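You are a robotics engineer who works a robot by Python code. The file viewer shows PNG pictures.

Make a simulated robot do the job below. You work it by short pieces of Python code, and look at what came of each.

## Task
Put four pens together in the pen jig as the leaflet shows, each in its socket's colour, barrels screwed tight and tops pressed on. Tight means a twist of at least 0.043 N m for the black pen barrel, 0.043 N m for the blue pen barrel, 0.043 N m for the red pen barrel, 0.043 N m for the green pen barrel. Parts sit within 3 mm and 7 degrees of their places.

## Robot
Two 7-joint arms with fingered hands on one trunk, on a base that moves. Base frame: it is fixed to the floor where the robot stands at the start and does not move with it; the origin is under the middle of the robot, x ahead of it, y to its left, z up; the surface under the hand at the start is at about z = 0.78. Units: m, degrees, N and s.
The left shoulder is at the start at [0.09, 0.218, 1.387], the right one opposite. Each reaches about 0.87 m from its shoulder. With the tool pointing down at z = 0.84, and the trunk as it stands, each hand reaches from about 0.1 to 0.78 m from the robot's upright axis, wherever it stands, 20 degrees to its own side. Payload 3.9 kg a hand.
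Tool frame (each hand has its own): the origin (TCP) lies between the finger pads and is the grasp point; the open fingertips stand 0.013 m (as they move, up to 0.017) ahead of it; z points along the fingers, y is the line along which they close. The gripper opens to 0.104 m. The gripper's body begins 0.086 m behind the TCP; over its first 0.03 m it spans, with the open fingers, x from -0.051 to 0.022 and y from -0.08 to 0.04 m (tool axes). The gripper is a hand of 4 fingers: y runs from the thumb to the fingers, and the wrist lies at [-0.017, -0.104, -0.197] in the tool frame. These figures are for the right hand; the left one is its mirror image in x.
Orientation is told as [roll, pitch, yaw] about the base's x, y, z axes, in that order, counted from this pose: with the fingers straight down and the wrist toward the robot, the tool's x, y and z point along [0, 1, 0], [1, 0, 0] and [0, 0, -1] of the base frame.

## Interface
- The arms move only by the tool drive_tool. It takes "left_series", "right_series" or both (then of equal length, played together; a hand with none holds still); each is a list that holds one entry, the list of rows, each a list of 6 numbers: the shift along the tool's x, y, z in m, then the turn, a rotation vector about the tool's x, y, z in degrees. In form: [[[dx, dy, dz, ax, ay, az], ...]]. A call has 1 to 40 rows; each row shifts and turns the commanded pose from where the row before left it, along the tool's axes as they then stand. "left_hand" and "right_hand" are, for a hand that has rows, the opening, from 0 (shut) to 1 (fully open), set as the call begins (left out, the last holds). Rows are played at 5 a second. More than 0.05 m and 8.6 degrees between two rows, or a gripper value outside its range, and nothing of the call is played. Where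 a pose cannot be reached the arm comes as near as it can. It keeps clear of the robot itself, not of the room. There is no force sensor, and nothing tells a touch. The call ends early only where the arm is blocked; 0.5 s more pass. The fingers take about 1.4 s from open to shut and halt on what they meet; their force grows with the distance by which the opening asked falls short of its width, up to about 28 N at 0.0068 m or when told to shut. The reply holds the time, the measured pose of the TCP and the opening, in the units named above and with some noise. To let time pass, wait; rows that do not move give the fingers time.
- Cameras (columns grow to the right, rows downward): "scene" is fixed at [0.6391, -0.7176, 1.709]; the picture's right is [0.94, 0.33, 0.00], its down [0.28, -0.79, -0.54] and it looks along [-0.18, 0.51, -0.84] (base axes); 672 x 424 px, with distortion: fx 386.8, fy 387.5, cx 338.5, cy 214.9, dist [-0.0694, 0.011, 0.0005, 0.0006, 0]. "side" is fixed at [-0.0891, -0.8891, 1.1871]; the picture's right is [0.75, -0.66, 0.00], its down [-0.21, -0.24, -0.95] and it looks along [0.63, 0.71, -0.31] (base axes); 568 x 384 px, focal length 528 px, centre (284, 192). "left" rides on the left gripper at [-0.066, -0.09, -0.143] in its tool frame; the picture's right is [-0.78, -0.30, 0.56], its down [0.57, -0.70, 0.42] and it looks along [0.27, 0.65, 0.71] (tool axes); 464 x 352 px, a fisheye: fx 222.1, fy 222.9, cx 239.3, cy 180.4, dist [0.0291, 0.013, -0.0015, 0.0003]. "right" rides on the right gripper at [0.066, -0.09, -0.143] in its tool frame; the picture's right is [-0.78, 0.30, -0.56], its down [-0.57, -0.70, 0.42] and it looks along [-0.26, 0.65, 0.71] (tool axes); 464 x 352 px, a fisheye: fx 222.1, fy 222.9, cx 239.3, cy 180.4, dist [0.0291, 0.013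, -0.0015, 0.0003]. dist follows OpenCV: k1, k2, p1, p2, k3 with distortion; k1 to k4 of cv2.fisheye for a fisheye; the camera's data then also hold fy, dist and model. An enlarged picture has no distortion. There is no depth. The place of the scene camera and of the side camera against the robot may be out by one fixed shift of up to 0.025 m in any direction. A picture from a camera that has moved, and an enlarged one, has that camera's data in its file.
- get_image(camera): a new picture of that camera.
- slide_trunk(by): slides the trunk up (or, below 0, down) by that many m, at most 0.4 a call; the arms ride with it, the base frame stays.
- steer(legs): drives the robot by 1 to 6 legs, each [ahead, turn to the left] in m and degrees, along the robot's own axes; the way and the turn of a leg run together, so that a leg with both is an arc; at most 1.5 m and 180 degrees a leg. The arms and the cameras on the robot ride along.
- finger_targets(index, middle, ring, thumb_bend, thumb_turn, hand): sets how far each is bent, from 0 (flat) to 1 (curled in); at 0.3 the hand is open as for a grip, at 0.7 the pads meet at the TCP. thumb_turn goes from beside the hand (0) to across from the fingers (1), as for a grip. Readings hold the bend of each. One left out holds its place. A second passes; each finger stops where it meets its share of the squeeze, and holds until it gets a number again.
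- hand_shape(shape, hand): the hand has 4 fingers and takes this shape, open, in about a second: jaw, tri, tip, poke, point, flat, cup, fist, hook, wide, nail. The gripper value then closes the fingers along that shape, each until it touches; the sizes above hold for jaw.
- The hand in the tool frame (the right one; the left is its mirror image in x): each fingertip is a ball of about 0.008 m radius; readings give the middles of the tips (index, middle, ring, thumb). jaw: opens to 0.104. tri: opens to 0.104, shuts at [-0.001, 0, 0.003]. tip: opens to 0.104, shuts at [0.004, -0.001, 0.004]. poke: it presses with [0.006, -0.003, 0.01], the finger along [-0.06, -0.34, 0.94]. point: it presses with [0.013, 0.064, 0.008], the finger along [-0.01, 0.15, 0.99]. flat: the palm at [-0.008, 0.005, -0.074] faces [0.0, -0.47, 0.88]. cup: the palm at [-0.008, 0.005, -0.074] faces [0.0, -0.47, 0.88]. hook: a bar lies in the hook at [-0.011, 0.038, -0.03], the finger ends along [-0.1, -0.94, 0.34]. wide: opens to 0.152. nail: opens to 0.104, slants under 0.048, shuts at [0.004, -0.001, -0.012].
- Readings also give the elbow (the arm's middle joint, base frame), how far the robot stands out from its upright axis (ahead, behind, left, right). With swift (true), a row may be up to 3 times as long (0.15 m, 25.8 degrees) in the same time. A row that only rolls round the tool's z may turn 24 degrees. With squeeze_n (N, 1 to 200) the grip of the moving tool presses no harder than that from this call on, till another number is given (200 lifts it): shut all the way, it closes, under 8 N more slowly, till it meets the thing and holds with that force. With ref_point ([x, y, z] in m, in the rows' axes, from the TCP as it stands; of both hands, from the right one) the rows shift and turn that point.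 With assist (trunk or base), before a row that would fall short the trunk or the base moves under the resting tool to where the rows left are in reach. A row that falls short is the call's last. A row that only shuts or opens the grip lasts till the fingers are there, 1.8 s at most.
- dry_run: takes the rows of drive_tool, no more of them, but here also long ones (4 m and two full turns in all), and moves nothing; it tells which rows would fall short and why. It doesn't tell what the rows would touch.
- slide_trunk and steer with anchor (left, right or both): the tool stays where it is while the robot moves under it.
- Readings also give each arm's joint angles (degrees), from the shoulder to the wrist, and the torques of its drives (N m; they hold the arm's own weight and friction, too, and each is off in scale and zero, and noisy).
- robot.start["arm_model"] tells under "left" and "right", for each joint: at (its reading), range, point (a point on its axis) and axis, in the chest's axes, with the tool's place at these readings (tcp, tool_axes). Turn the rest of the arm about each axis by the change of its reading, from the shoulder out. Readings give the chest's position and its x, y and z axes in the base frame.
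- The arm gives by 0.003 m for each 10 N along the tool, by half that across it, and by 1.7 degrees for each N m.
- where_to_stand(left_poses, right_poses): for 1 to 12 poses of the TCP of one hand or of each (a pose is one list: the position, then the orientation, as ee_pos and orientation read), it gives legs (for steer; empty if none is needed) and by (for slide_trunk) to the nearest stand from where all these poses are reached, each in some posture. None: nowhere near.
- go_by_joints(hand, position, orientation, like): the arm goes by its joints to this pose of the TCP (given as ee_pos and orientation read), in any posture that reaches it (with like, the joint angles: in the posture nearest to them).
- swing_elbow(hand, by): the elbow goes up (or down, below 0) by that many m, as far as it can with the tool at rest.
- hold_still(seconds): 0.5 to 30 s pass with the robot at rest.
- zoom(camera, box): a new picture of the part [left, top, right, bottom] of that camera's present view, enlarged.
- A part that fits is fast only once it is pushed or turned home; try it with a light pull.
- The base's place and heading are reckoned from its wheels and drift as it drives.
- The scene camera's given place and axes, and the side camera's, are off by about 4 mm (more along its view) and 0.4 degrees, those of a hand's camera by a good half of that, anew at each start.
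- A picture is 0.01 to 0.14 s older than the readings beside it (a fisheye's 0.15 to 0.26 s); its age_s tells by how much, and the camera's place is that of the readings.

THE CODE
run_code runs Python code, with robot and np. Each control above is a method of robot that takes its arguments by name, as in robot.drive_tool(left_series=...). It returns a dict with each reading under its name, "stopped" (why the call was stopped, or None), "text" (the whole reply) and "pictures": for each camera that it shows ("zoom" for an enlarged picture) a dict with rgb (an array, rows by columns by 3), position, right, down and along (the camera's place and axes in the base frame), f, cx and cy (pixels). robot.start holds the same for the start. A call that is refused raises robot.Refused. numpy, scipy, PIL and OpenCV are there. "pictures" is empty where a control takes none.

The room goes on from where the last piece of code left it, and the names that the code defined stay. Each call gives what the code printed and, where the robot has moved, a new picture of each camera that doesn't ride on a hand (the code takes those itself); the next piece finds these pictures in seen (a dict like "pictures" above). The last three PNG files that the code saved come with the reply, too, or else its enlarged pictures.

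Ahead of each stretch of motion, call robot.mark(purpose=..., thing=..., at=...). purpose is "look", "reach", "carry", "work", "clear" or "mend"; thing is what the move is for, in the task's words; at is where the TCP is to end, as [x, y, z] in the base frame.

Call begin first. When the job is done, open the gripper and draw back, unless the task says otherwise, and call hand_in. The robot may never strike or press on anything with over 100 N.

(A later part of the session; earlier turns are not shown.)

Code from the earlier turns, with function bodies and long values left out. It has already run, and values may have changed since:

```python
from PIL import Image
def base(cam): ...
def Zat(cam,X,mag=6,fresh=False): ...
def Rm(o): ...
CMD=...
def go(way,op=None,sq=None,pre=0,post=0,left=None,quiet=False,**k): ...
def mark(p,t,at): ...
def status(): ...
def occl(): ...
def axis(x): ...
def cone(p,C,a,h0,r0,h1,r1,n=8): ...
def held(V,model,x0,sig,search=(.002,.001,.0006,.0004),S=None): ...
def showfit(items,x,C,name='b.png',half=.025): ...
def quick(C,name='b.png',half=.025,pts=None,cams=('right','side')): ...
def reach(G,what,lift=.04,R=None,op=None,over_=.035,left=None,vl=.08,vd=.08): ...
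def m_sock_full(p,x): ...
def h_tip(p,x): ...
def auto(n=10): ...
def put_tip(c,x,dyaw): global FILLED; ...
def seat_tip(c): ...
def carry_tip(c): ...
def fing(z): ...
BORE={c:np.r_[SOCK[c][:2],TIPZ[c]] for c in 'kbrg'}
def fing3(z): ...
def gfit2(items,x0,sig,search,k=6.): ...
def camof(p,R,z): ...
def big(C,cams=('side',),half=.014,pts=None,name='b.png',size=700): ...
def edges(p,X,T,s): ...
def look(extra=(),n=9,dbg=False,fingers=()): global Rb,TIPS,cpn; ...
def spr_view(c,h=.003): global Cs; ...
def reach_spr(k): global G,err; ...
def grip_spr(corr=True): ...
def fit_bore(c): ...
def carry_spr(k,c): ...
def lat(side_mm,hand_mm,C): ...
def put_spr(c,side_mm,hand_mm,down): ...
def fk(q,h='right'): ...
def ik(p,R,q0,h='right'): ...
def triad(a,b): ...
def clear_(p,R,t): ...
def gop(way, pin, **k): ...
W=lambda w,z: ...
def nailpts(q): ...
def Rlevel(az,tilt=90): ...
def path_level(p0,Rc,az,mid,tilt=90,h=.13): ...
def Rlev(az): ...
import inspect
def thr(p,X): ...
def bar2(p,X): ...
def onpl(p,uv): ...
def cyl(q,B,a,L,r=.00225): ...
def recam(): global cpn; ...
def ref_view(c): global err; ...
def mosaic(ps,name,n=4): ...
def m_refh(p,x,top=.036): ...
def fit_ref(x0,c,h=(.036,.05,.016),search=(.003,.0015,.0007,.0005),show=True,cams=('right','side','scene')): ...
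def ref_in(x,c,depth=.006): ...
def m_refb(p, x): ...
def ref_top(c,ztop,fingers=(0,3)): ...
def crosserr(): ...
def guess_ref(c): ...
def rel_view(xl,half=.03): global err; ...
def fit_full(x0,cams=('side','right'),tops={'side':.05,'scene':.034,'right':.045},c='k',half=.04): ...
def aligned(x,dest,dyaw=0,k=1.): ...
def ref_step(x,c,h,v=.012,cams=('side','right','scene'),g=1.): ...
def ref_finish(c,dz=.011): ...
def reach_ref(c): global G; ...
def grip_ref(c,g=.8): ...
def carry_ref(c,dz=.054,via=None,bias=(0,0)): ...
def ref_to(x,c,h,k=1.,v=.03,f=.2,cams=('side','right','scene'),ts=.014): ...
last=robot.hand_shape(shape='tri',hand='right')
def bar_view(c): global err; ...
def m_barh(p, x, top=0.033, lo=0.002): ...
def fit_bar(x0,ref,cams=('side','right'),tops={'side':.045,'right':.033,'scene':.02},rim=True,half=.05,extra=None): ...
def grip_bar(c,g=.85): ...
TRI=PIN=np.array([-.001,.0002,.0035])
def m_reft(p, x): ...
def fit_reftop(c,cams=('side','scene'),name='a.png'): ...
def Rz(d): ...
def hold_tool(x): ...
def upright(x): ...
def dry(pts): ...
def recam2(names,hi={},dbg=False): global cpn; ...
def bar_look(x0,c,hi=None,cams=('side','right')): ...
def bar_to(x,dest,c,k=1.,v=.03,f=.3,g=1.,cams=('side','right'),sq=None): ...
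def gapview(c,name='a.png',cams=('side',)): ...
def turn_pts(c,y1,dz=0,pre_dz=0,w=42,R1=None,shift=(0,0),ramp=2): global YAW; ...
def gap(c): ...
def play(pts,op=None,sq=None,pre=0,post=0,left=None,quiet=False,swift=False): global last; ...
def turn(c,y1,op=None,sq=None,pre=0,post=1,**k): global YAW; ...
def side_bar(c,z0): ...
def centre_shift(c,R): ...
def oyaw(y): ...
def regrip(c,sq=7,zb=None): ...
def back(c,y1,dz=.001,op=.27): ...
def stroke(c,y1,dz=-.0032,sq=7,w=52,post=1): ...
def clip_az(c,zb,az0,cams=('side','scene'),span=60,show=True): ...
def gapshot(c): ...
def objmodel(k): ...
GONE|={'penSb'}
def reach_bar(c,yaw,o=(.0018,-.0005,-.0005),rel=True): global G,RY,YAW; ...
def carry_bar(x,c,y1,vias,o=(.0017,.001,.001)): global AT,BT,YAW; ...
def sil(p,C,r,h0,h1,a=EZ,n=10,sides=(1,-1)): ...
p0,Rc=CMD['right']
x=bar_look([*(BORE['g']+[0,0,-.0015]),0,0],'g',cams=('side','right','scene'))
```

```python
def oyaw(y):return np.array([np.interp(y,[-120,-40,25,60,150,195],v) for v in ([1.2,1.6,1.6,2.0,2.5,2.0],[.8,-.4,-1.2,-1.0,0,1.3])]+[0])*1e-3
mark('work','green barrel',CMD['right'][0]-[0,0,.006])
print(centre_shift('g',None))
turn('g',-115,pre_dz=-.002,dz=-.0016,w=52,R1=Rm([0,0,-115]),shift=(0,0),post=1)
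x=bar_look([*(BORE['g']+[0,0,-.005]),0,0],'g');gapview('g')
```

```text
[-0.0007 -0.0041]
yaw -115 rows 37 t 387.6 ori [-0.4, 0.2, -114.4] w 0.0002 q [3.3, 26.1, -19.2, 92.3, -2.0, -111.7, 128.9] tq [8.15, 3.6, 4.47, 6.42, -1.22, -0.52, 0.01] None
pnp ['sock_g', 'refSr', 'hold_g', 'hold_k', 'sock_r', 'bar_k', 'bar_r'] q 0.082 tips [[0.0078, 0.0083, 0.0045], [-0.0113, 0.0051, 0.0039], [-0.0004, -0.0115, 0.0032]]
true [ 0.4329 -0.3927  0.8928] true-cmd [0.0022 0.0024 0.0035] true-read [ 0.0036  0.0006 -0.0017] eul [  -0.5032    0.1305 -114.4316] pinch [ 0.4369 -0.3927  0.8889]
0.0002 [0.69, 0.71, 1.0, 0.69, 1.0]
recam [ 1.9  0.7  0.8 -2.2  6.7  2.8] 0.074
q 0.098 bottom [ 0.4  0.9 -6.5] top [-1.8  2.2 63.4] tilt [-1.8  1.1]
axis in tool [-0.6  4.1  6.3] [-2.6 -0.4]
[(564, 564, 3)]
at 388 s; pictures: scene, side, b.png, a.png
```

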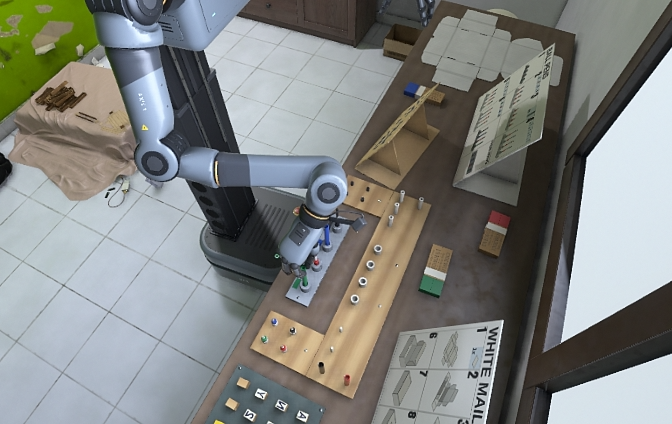

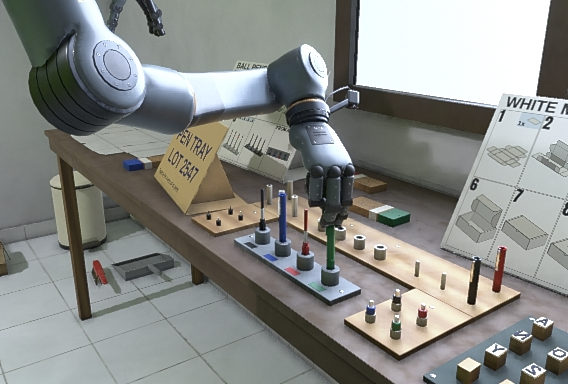

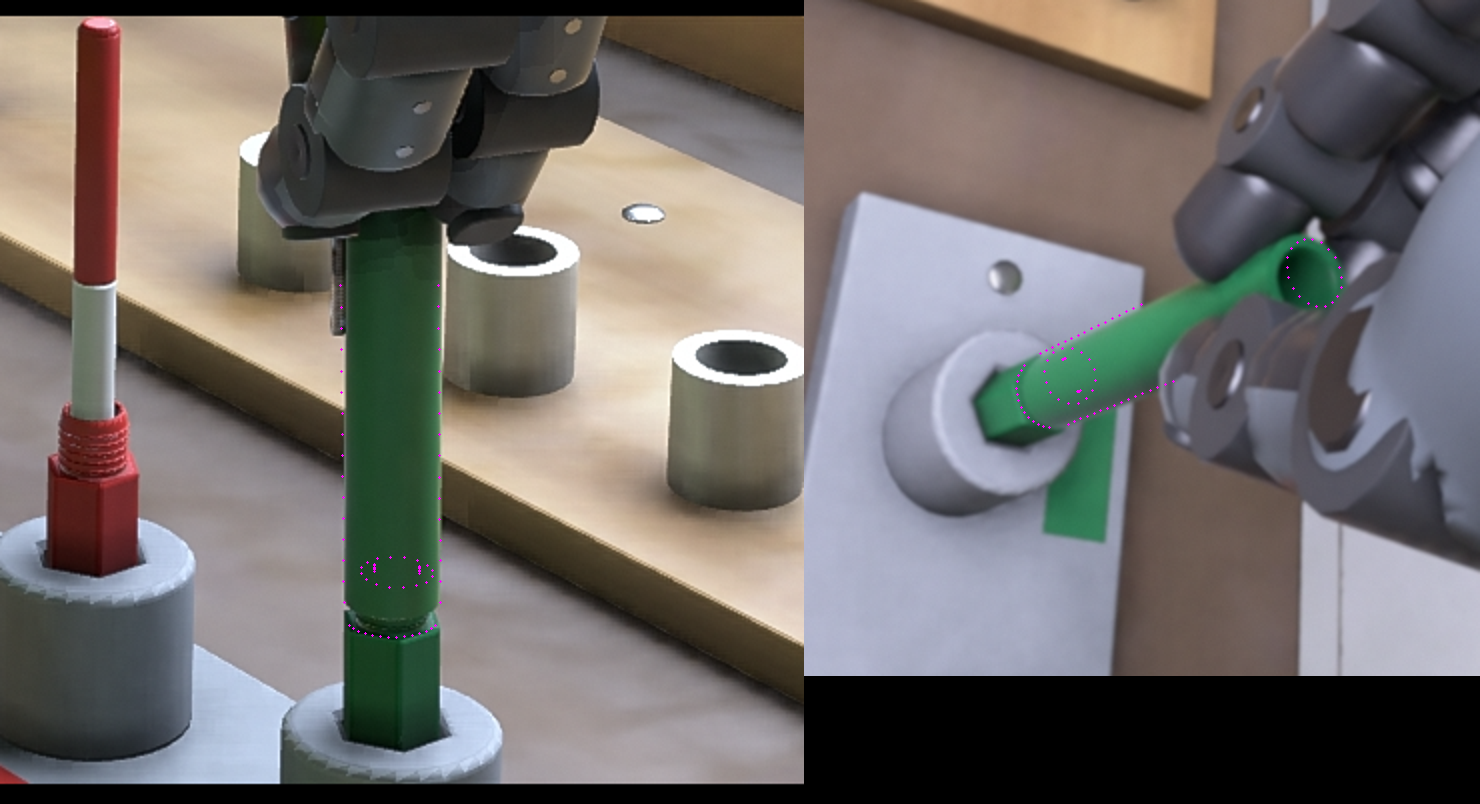

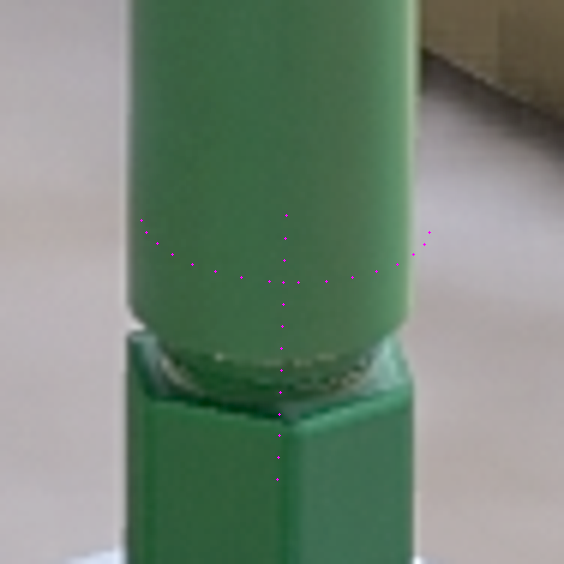

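```python
def back(c,y1,zc,op=.27):
    turn(c,y1,op=op,pre=1,w=85,R1=Rm([0,0,y1]),dz=zc-CMD['right'][0][2],ramp=3,post=0,shift=centre_shift(c,None))
back('g',137,.8895);gapview('g',name='c.png')
stroke('g',-115,dz=-.003,w=55);gapview('g',name='a.png')
back('g',163,.8886)
stroke('g',-115,dz=-.003,w=55);gapview('g',name='b.png')
```

```text
yaw 137 rows 18 t 393.3 ori [0.1, -0.1, 137.6] w 0.0283 q [59.1, 64.2, -112.7, 54.4, -36.0, 75.7, 20.2] tq [12.79, 8.39, 4.79, -3.21, 0.63, 0.72, 0.05] None
[(564, 564, 3)]
w 0.004 [[0.0085, 0.0111, 0.0046], [-0.0102, 0.0063, 0.0046], [-0.0298, -0.0071, -0.0591], [0.0001, -0.01, 0.0026]]
yaw -115 rows 25 t 400.7 ori [-0.2, 0.2, -114.8] w 0.0046 q [3.5, 21.1, -15.4, 90.1, -7.9, -111.0, 125.2] tq [8.81, 3.53, 3.37, 6.99, -1.17, -0.26, 0.0] None
[(564, 564, 3)]
yaw 163 rows 20 t 407.1 ori [-0.2, 0.1, 163.4] w 0.0278 q [66.0, 59.8, -121.2, 54.7, -44.5, 77.7, 4.8] tq [13.87, 7.45, 4.27, -3.84, 0.5, 0.77, 0.06] None
w 0.0018 [[0.0068, 0.0065, 0.0046], [-0.0108, 0.0126, 0.0041], [-0.0307, -0.0061, -0.0544], [-0.0001, -0.0099, 0.0024]]
yaw -115 rows 28 t 414.8 ori [0.0, 0.2, -114.5] w 0.0034 q [4.1, 17.4, -11.8, 87.9, -12.9, -109.3, 121.4] tq [9.03, 3.3, 2.61, 7.23, -1.19, -0.08, 0.04] None
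[(564, 564, 3)]
at 415 s; pictures: scene, side, c.png, a.png, b.png
```

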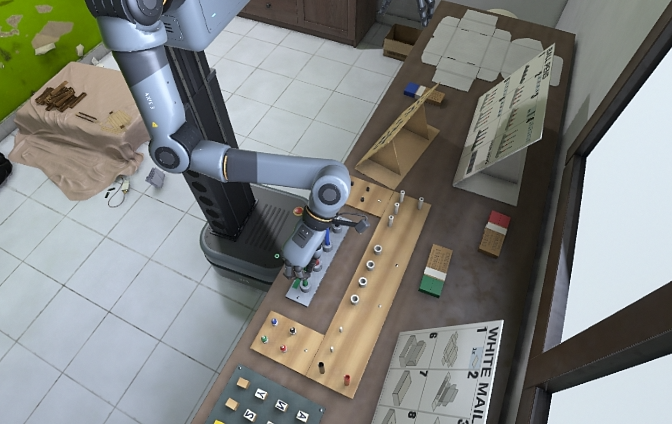

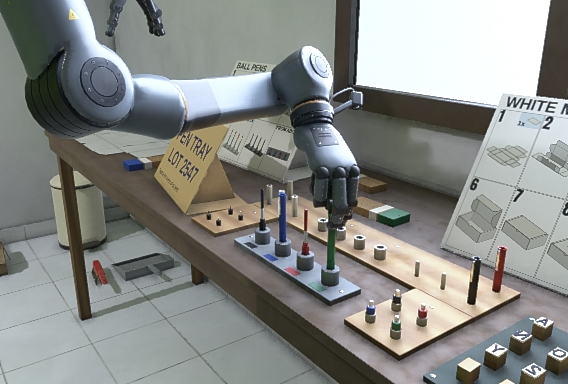

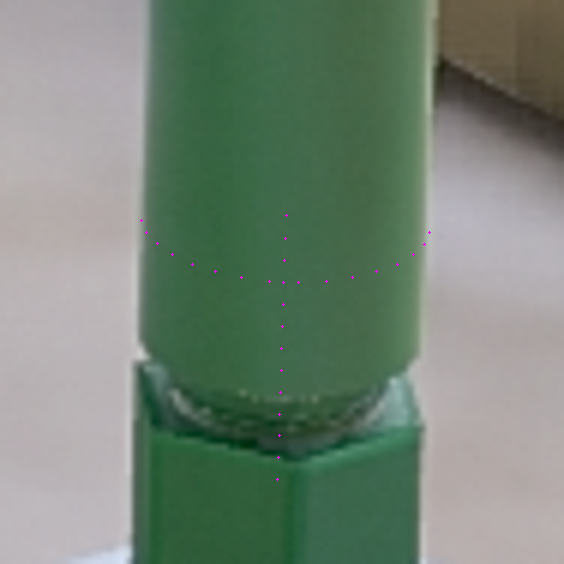

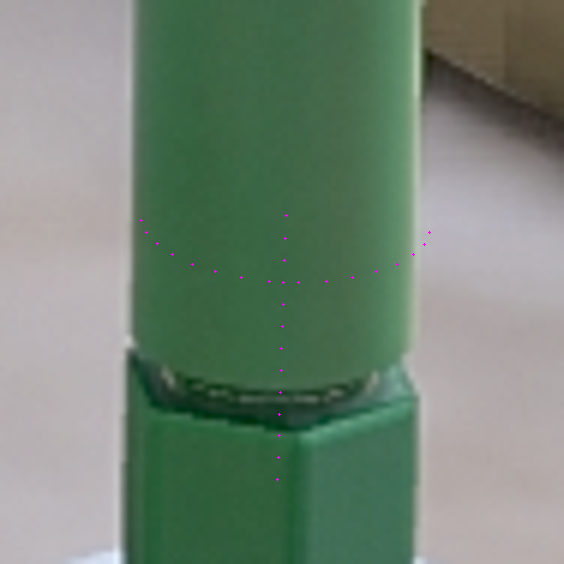

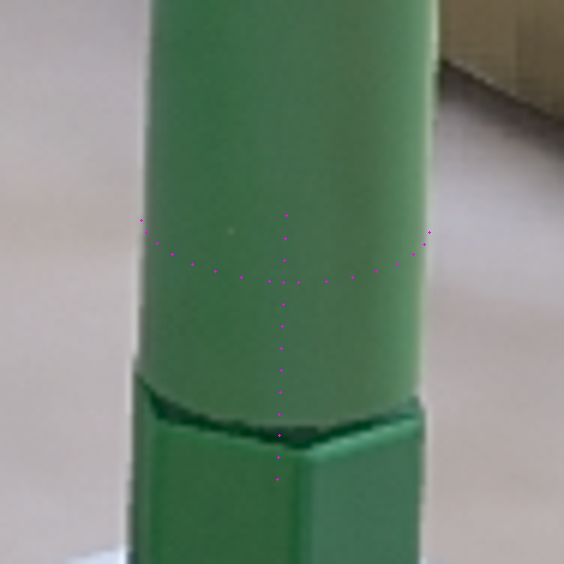

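```python
def around(c):
    look(['sock_'+c],fingers=(0,1,3));p,R=status()
    x=fit_bar([*BORE[c][:2],BORE[c][2]-.0072,0,0],BORE[c],rim=True)
    e=R.T@(x[:3]+axis(x)*.058-p)-TRI;print('axis - centre (tool)',(e*1e3).round(1))
    big(np.r_[BORE[c][:2],.885],cams=('right','scene'),half=.028,size=640,name='a.png',pts=lambda z:np.vstack([fing3(z)]))
    return R@e
back('g',225,.8875)
d=around('g')
```

```text
yaw 225 rows 23 t 421.8 ori [0.1, 0.2, -134.4] w 0.0294 q [75.0, 59.3, -123.2, 74.2, -83.9, 72.0, -17.3] tq [13.65, 5.81, 4.96, -2.51, 0.27, 0.7, 0.02] None
pnp ['sock_g', 'refSr', 'hold_k', 'hold_g', 'sock_r', 'bar_k', 'bar_r'] q 0.102 tips [[0.009, 0.022, 0.0036], [-0.011, 0.0224, 0.0038], [-0.0008, -0.023, 0.0034]]
true [ 0.433  -0.4012  0.891 ] true-cmd [0.0016 0.0019 0.0035] true-read [ 0.0009  0.0016 -0.0025] eul [  -0.0609    0.0799 -134.5671] pinch [ 0.4362 -0.4037  0.8875]
q 0.08 bottom [ 1.5  1.4 -8. ] top [-0.6 -0.2 61.9] tilt [-1.7 -1.3]
axis - centre (tool) [-2.1 -1.6  2.5]
[(776, 776, 3), (576, 576, 3)]
at 422 s; pictures: scene, side, b.png, a.png
```

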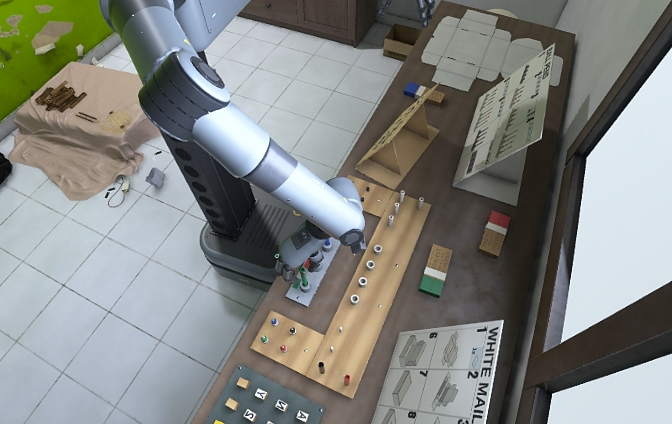

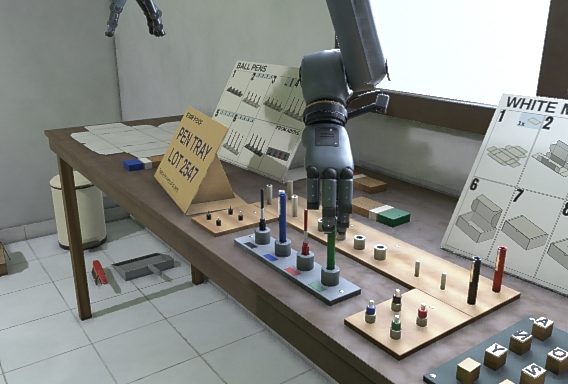

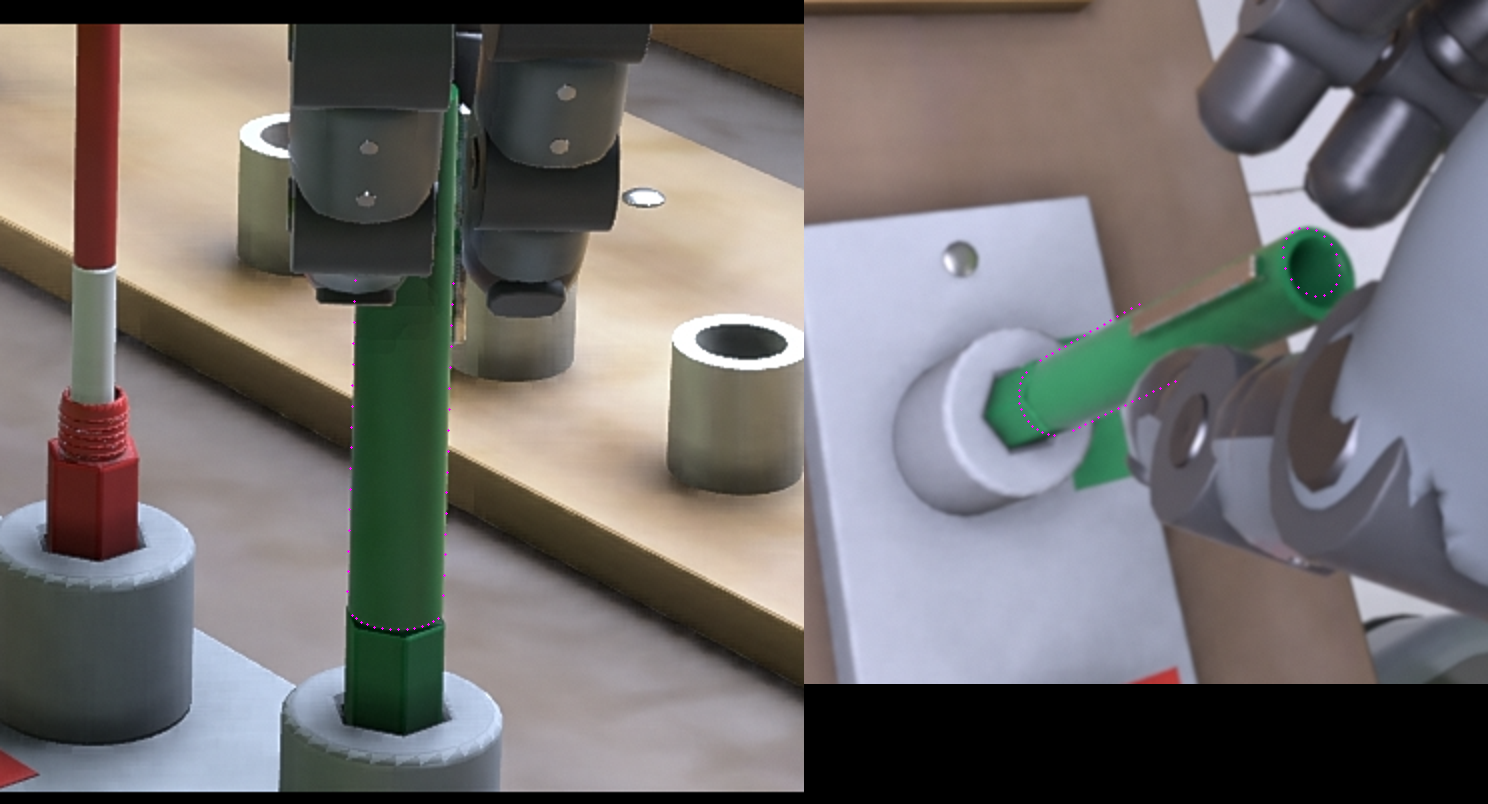

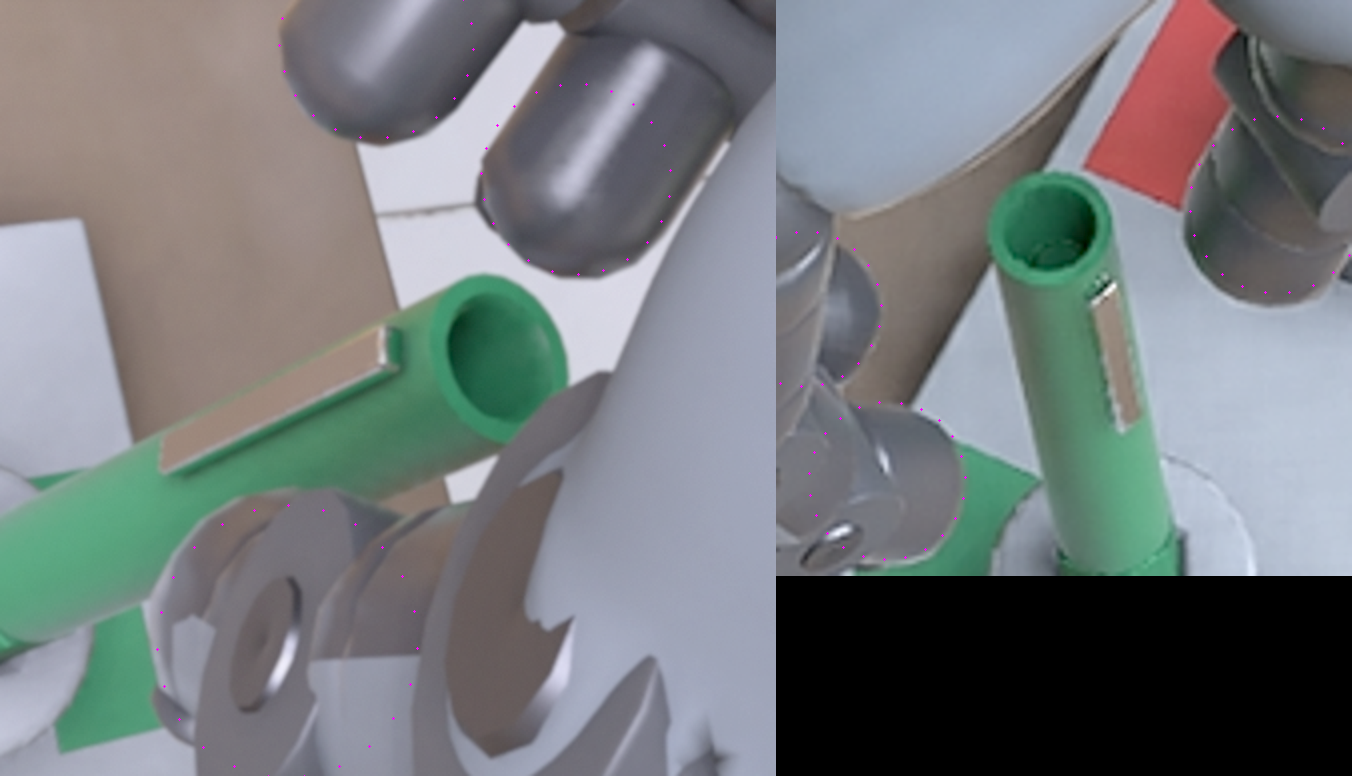

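```python
src=inspect.getsource(turn_pts).replace("[shift[0]*t,shift[1]*t,pre_dz+dz*t]","Q@np.array([shift[0]*t,shift[1]*t,pre_dz+dz*t])");exec(src)
cs=centre_shift('g',None);print(cs,d)
def close_on(c,d,sq):
    p0,Rc=CMD['right'];play([(p0+d,Rc)],op=0,sq=sq,post=3,quiet=True);print('w',last['right_width'],last['right_fingertips'])
close_on('g',np.r_[(cs+d[:2])/2,-.002],10)
turn('g',-65,dz=-.0022,w=55);print(last['right_fingertips'])
gapview('g');clip_az('g',BORE['g'][2]-.008,-65+108,cams=('side','scene'))
base('right');Image.fromarray(Zat('right',np.r_[BORE['g'][:2],.875],5)['rgb']).save('b.png')
```

```text
[-0.0006  0.003 ] [-0.0004  0.0026 -0.0025]
w 0.004 [[0.0073, 0.0074, 0.0042], [-0.0113, 0.0071, 0.0037], [-0.0301, -0.0075, -0.0543], [-0.0005, -0.0144, 0.0031]]
yaw -65 rows 29 t 429.5 ori [0.1, 0.2, -64.7] w 0.0019 q [-8.9, 46.2, -28.8, 107.1, -1.9, -81.3, 102.9] tq [4.78, 6.86, 5.76, 5.14, -0.96, -0.33, -0.03] None
[[0.007, 0.0022, 0.0029], [-0.0107, 0.0088, 0.0052], [-0.0302, -0.0041, -0.0656], [-0.0004, -0.0113, 0.0016]]
[(564, 564, 3)]
[(640, 640, 3), (640, 640, 3)]
at 430 s; pictures: scene, side, a.png, c.png, b.png
```

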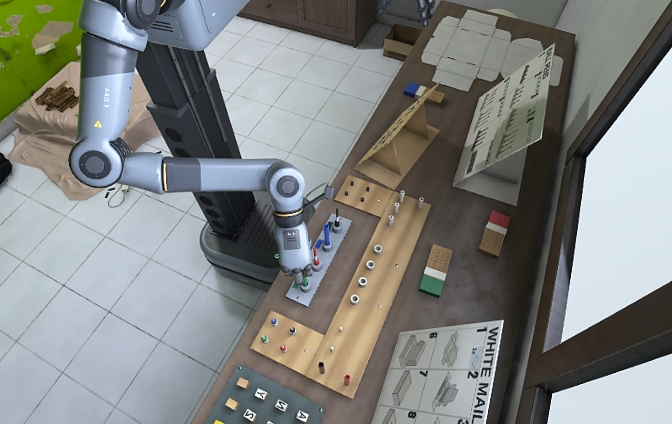

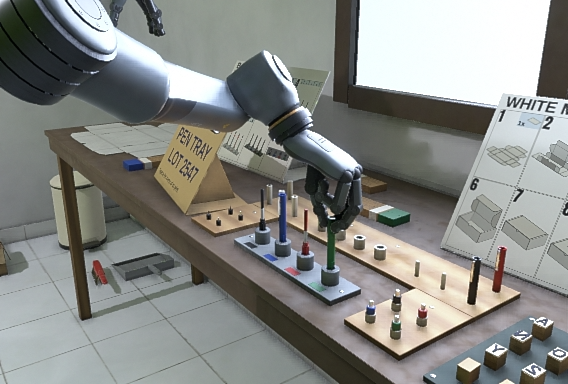

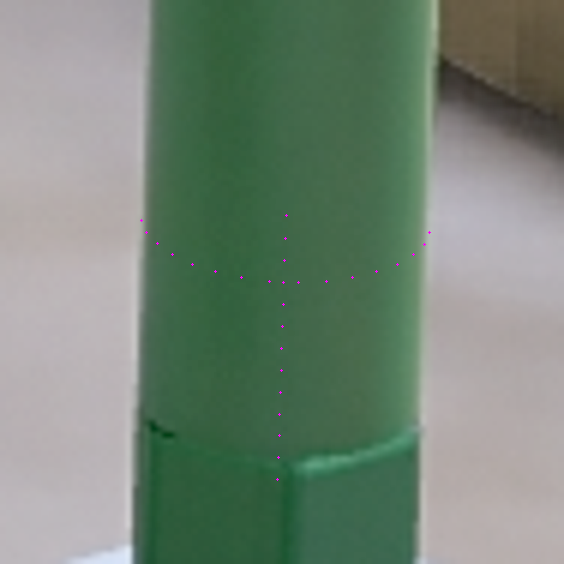

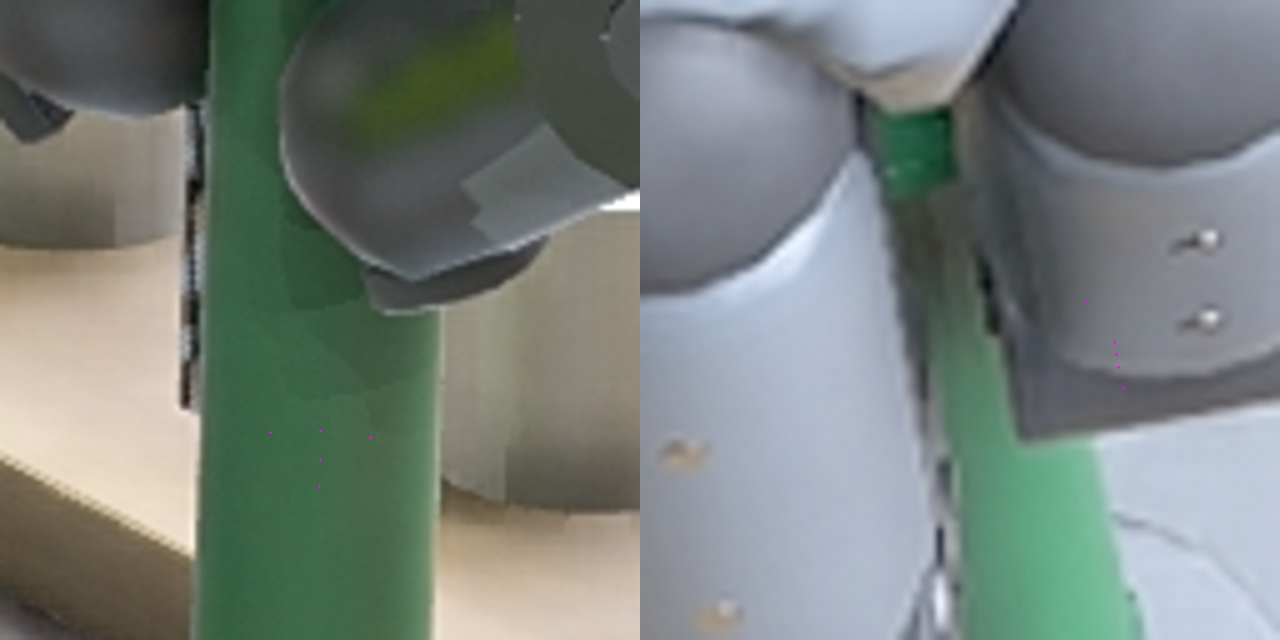

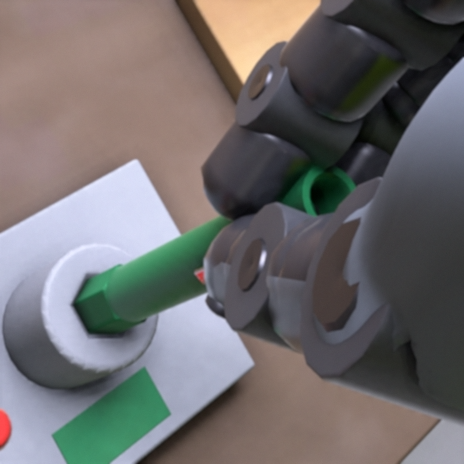

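```python
import inspect
gapview('g',name='a.png',cams=('side','scene'))
gapview('b',name='b.png',cams=('side','scene'))
big(np.r_[BORE['g'][:2],.885],cams=('right','side'),half=.028,size=640,name='c.png',pts=lambda z:np.vstack([fing3(z)]))
print(last['right_fingertips'],last['right_joint angles'])
```

```text
[(564, 564, 3), (580, 580, 3)]
[(588, 588, 3), (616, 616, 3)]
[(792, 792, 3), (684, 684, 3)]
[[0.007, 0.0022, 0.0029], [-0.0107, 0.0088, 0.0052], [-0.0302, -0.0041, -0.0656], [-0.0004, -0.0113, 0.0016]] [-8.9, 46.2, -28.8, 107.1, -1.9, -81.3, 102.9]
at 430 s; pictures: a.png, b.png, c.png
```

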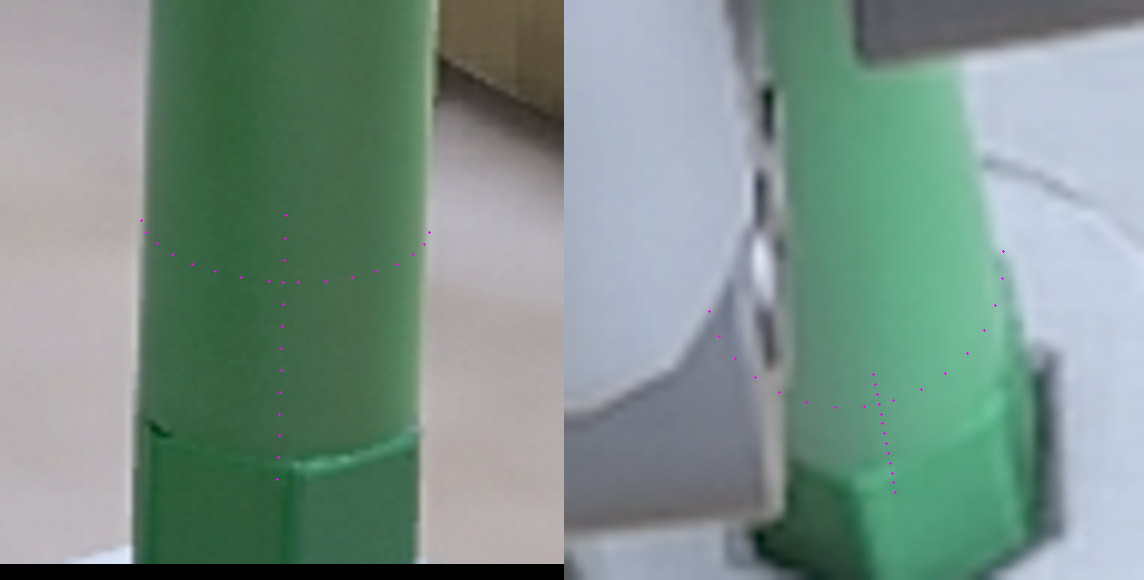

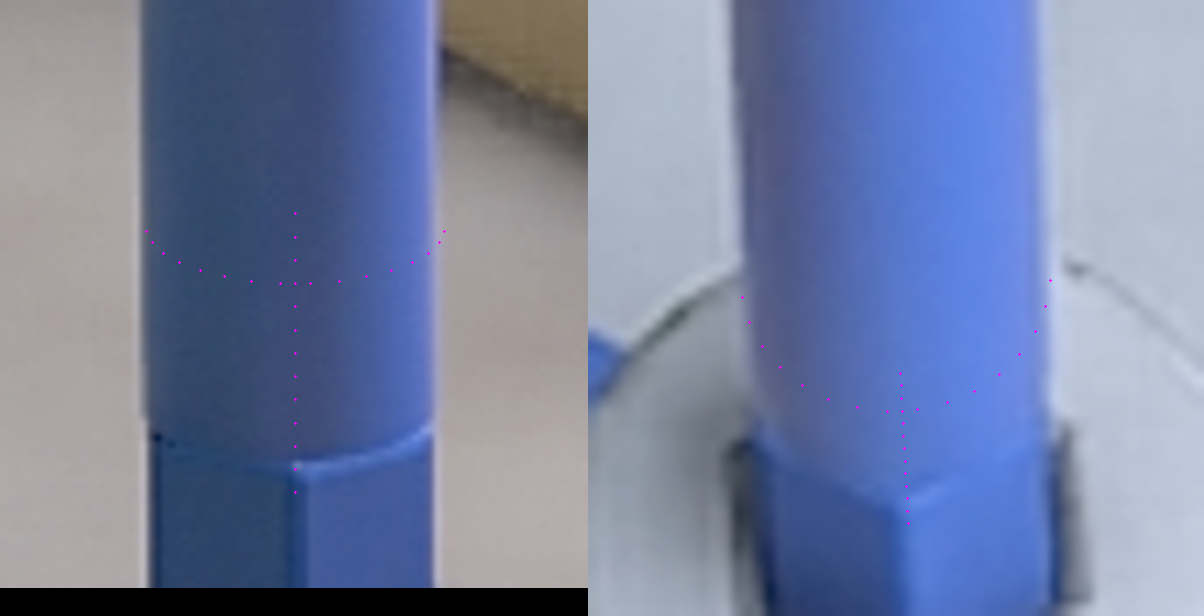

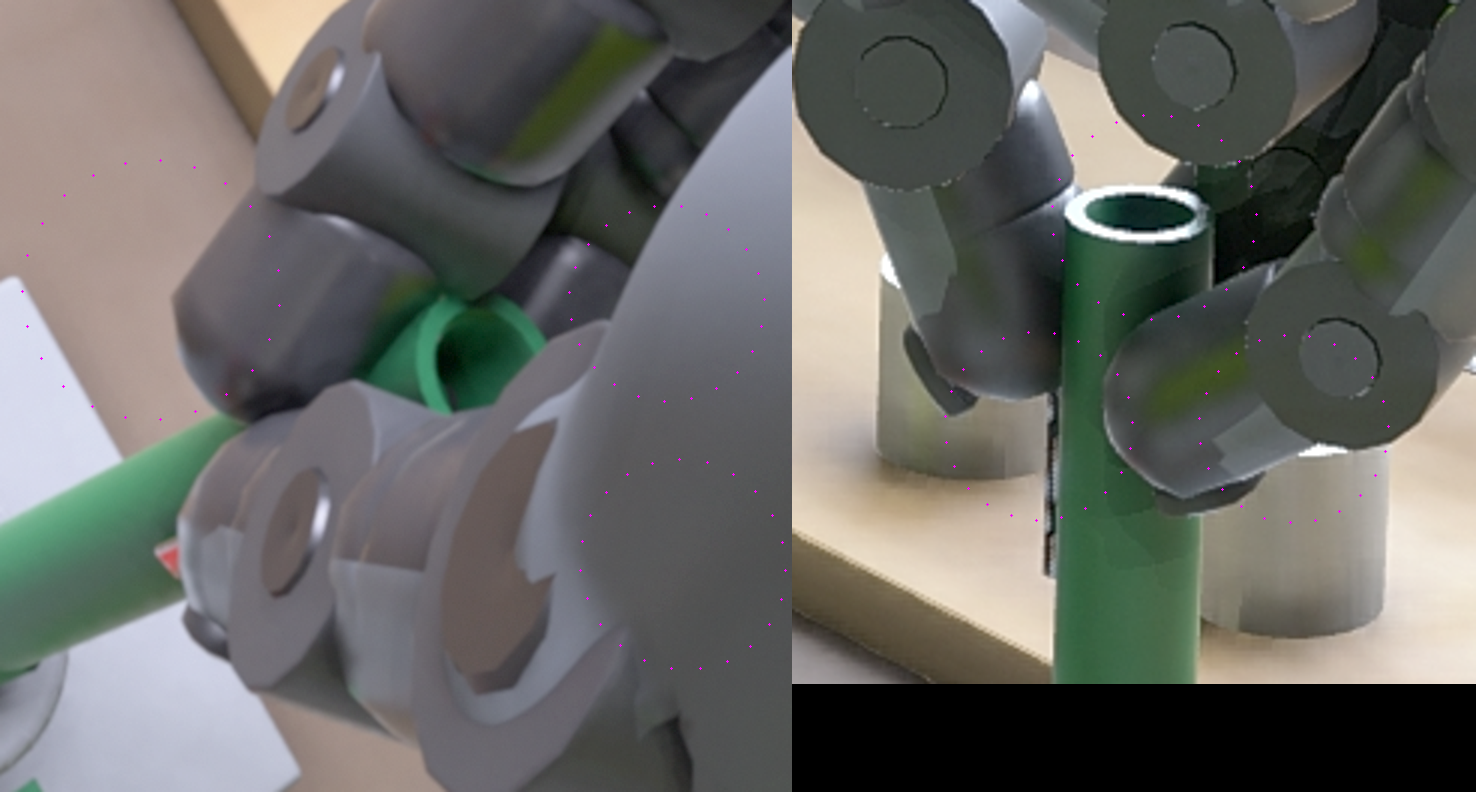

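```python
zb4=Zat('side',np.r_[BORE['g'][:2],.862],6)['rgb'].copy()
mark('work','green barrel',CMD['right'][0])
play([],op=0,sq=14,pre=1,quiet=True)
turn('g',-92,dz=-.0002,w=40,post=2)
print(last['right_fingertips'])
clip_az('g',.8275,107)
gapview('g',name='a.png',cams=('side',))
```

```text
yaw -92 rows 6 t 432.6 ori [0.0, 0.1, -91.4] w 0.0015 q [-2.3, 35.4, -25.5, 99.6, -2.1, -99.0, 117.1] tq [5.38, 5.5, 4.9, 5.6, -0.81, -0.54, 0.02] None
[[0.0075, 0.0009, 0.0033], [-0.0115, 0.0101, 0.0053], [-0.0302, -0.0041, -0.0656], [-0.0029, -0.01, 0.0013]]
[(650, 650, 3), (640, 640, 3)]
[(564, 564, 3)]
at 433 s; pictures: scene, side, c.png, a.png
```

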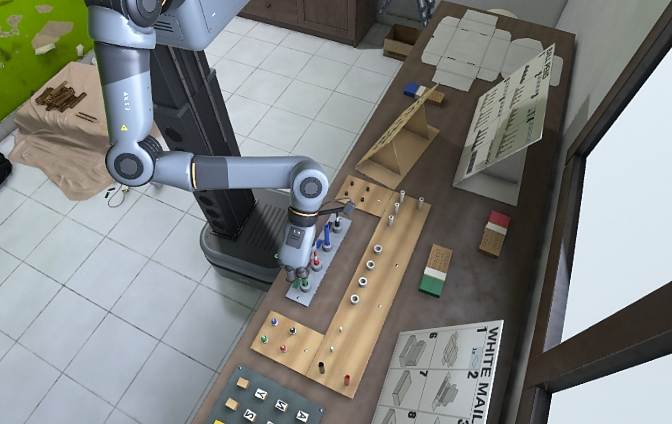

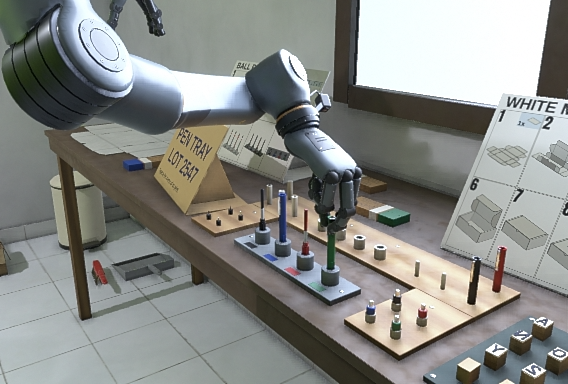

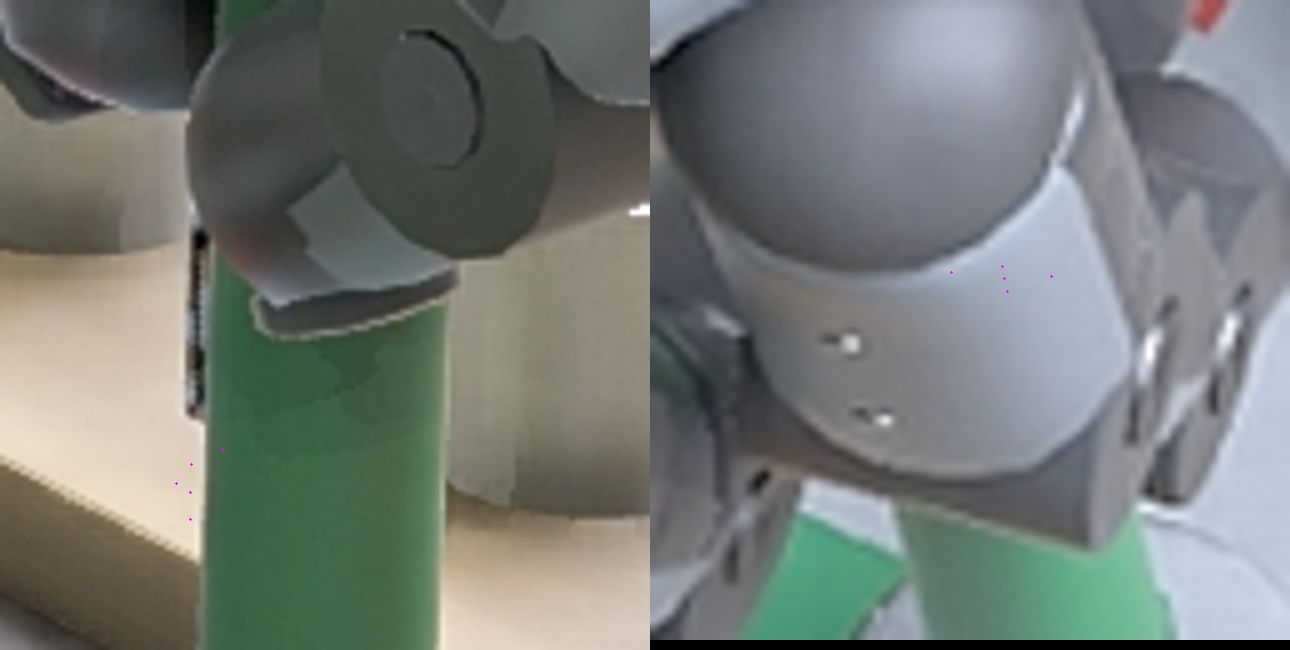

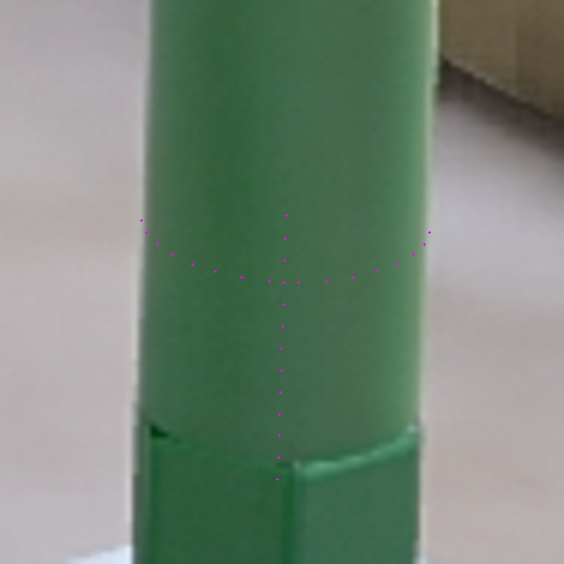

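```python
GONE|={'refSg'};prev='g'
reach_bar('k',-78,o=(.0025,.0023,.002))
```

```text
14 every row is in reach
pnp ['bar_k', 'bar_r'] q 0.068 tips [[0.0096, 0.0228, 0.0039], [-0.011, 0.0222, 0.0038], [0.0001, -0.0223, 0.0026]]
true [ 0.5428 -0.5705  0.8512] true-cmd [0.0038 0.0021 0.0031] true-read [ 0.0012  0.     -0.0014] eul [ -0.1519   0.027  -77.7577] pinch [ 0.5476 -0.5697  0.8479]
err [ 1.2717 -0.2219  1.064 ] tool [ 1.1929  0.486  -1.0674]
[(848, 848, 3), (780, 780, 3)]
at 437 s; pictures: scene, side, b.png
```

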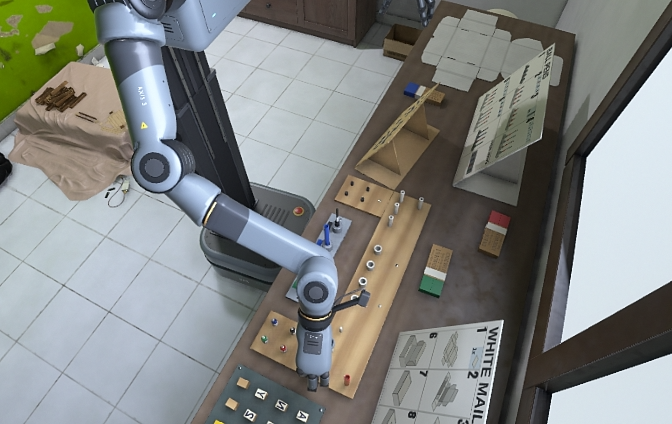

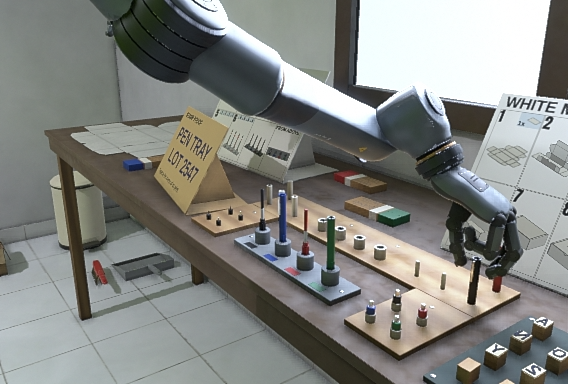

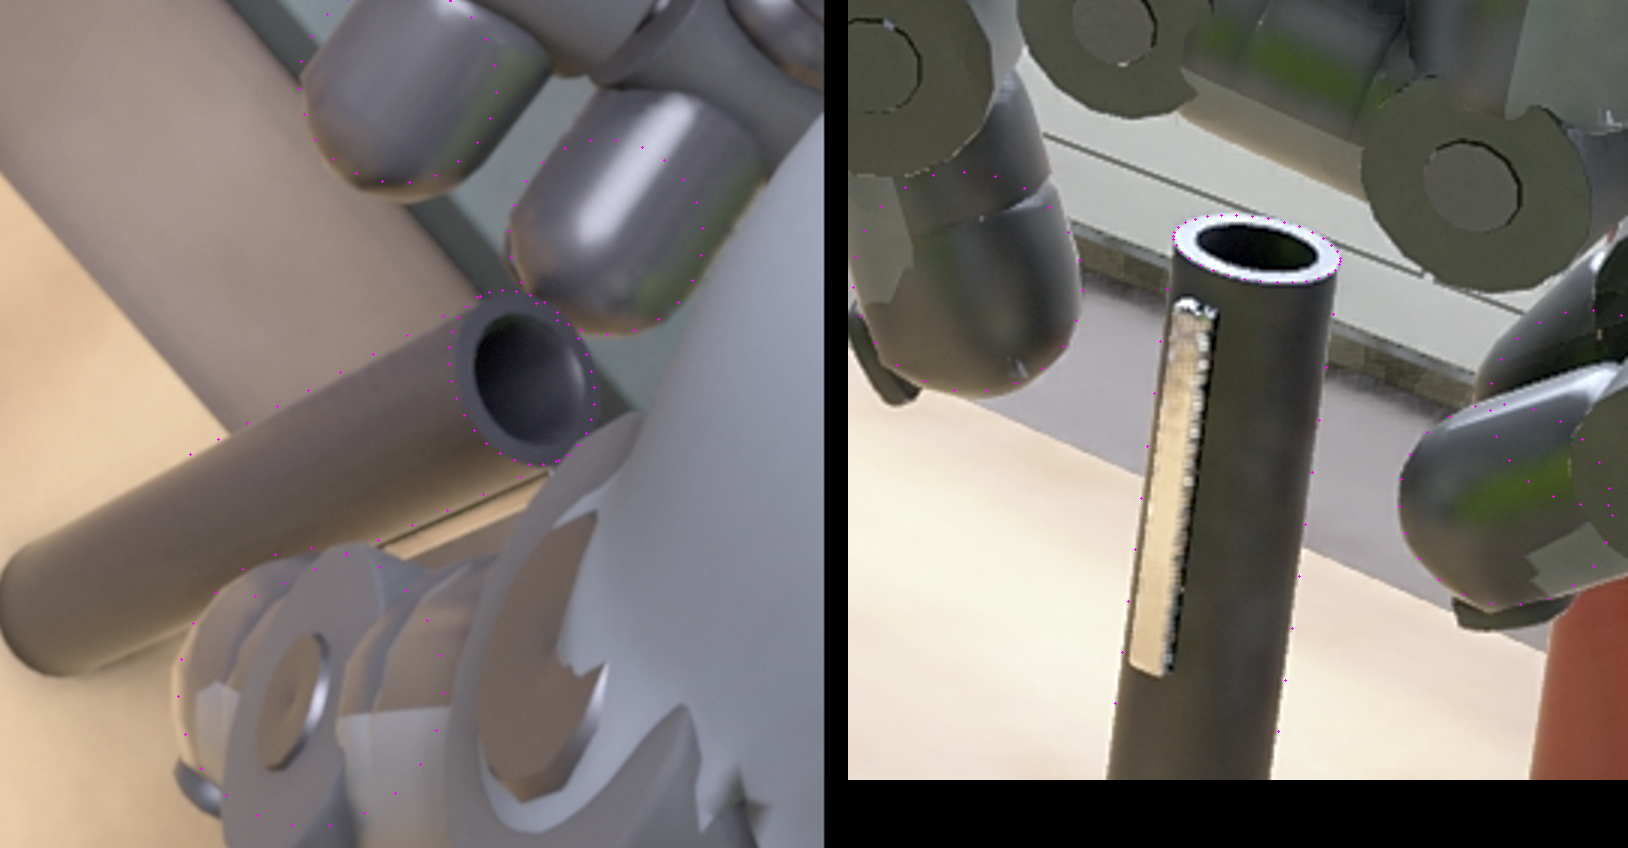

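```python
x=grip_bar('k')
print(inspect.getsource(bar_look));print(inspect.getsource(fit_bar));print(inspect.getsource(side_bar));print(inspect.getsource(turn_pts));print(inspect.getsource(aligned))
```

```text
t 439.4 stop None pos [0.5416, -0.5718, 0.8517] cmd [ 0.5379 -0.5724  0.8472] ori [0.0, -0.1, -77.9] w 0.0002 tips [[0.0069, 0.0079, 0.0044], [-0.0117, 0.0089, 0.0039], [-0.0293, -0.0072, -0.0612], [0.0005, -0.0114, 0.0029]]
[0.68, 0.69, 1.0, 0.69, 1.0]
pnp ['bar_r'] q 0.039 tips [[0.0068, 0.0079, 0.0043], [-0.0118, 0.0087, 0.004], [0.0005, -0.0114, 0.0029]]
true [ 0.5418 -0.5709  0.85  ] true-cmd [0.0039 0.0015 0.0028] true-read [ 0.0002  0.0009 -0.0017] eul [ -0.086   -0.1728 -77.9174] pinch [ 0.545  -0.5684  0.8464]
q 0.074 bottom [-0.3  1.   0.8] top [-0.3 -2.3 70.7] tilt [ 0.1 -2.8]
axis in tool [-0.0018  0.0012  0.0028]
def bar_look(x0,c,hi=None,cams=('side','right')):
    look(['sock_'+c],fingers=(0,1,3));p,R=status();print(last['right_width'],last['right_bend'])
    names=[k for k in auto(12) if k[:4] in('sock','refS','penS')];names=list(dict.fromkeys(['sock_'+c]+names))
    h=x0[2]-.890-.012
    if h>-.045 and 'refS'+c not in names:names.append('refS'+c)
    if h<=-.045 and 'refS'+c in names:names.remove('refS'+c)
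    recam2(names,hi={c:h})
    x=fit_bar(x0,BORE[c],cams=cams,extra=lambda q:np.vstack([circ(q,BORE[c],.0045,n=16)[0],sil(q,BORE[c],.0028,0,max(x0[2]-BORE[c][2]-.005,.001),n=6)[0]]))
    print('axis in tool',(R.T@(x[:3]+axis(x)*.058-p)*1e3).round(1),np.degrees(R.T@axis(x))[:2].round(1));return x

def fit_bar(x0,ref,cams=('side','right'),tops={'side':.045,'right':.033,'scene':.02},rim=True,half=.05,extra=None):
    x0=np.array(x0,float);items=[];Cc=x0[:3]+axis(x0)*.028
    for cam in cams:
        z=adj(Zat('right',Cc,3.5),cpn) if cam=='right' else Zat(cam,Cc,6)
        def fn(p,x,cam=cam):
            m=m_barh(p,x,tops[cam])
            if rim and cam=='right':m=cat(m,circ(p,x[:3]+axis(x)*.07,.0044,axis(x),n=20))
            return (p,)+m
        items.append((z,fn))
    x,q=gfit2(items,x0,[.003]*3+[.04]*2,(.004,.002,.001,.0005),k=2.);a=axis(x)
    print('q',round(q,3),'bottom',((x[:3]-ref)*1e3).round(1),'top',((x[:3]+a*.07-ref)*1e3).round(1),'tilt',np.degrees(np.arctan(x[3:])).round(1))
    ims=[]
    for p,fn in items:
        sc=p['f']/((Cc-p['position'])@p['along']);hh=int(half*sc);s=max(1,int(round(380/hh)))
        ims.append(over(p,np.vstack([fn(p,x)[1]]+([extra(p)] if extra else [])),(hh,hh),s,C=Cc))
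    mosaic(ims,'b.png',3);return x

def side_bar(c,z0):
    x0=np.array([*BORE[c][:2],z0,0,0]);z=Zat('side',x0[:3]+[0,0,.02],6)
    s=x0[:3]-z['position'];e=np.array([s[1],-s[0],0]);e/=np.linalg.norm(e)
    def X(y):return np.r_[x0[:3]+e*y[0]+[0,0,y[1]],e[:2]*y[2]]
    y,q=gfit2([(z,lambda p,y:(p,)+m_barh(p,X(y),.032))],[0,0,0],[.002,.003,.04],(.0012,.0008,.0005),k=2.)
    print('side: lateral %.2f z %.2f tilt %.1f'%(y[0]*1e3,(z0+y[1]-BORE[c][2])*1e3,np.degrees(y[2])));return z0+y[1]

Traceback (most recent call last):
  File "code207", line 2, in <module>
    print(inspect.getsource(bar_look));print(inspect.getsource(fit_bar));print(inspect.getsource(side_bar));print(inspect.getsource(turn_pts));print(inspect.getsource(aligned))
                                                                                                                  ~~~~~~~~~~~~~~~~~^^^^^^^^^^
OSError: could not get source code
at 439 s; pictures: scene, side, b.png
```

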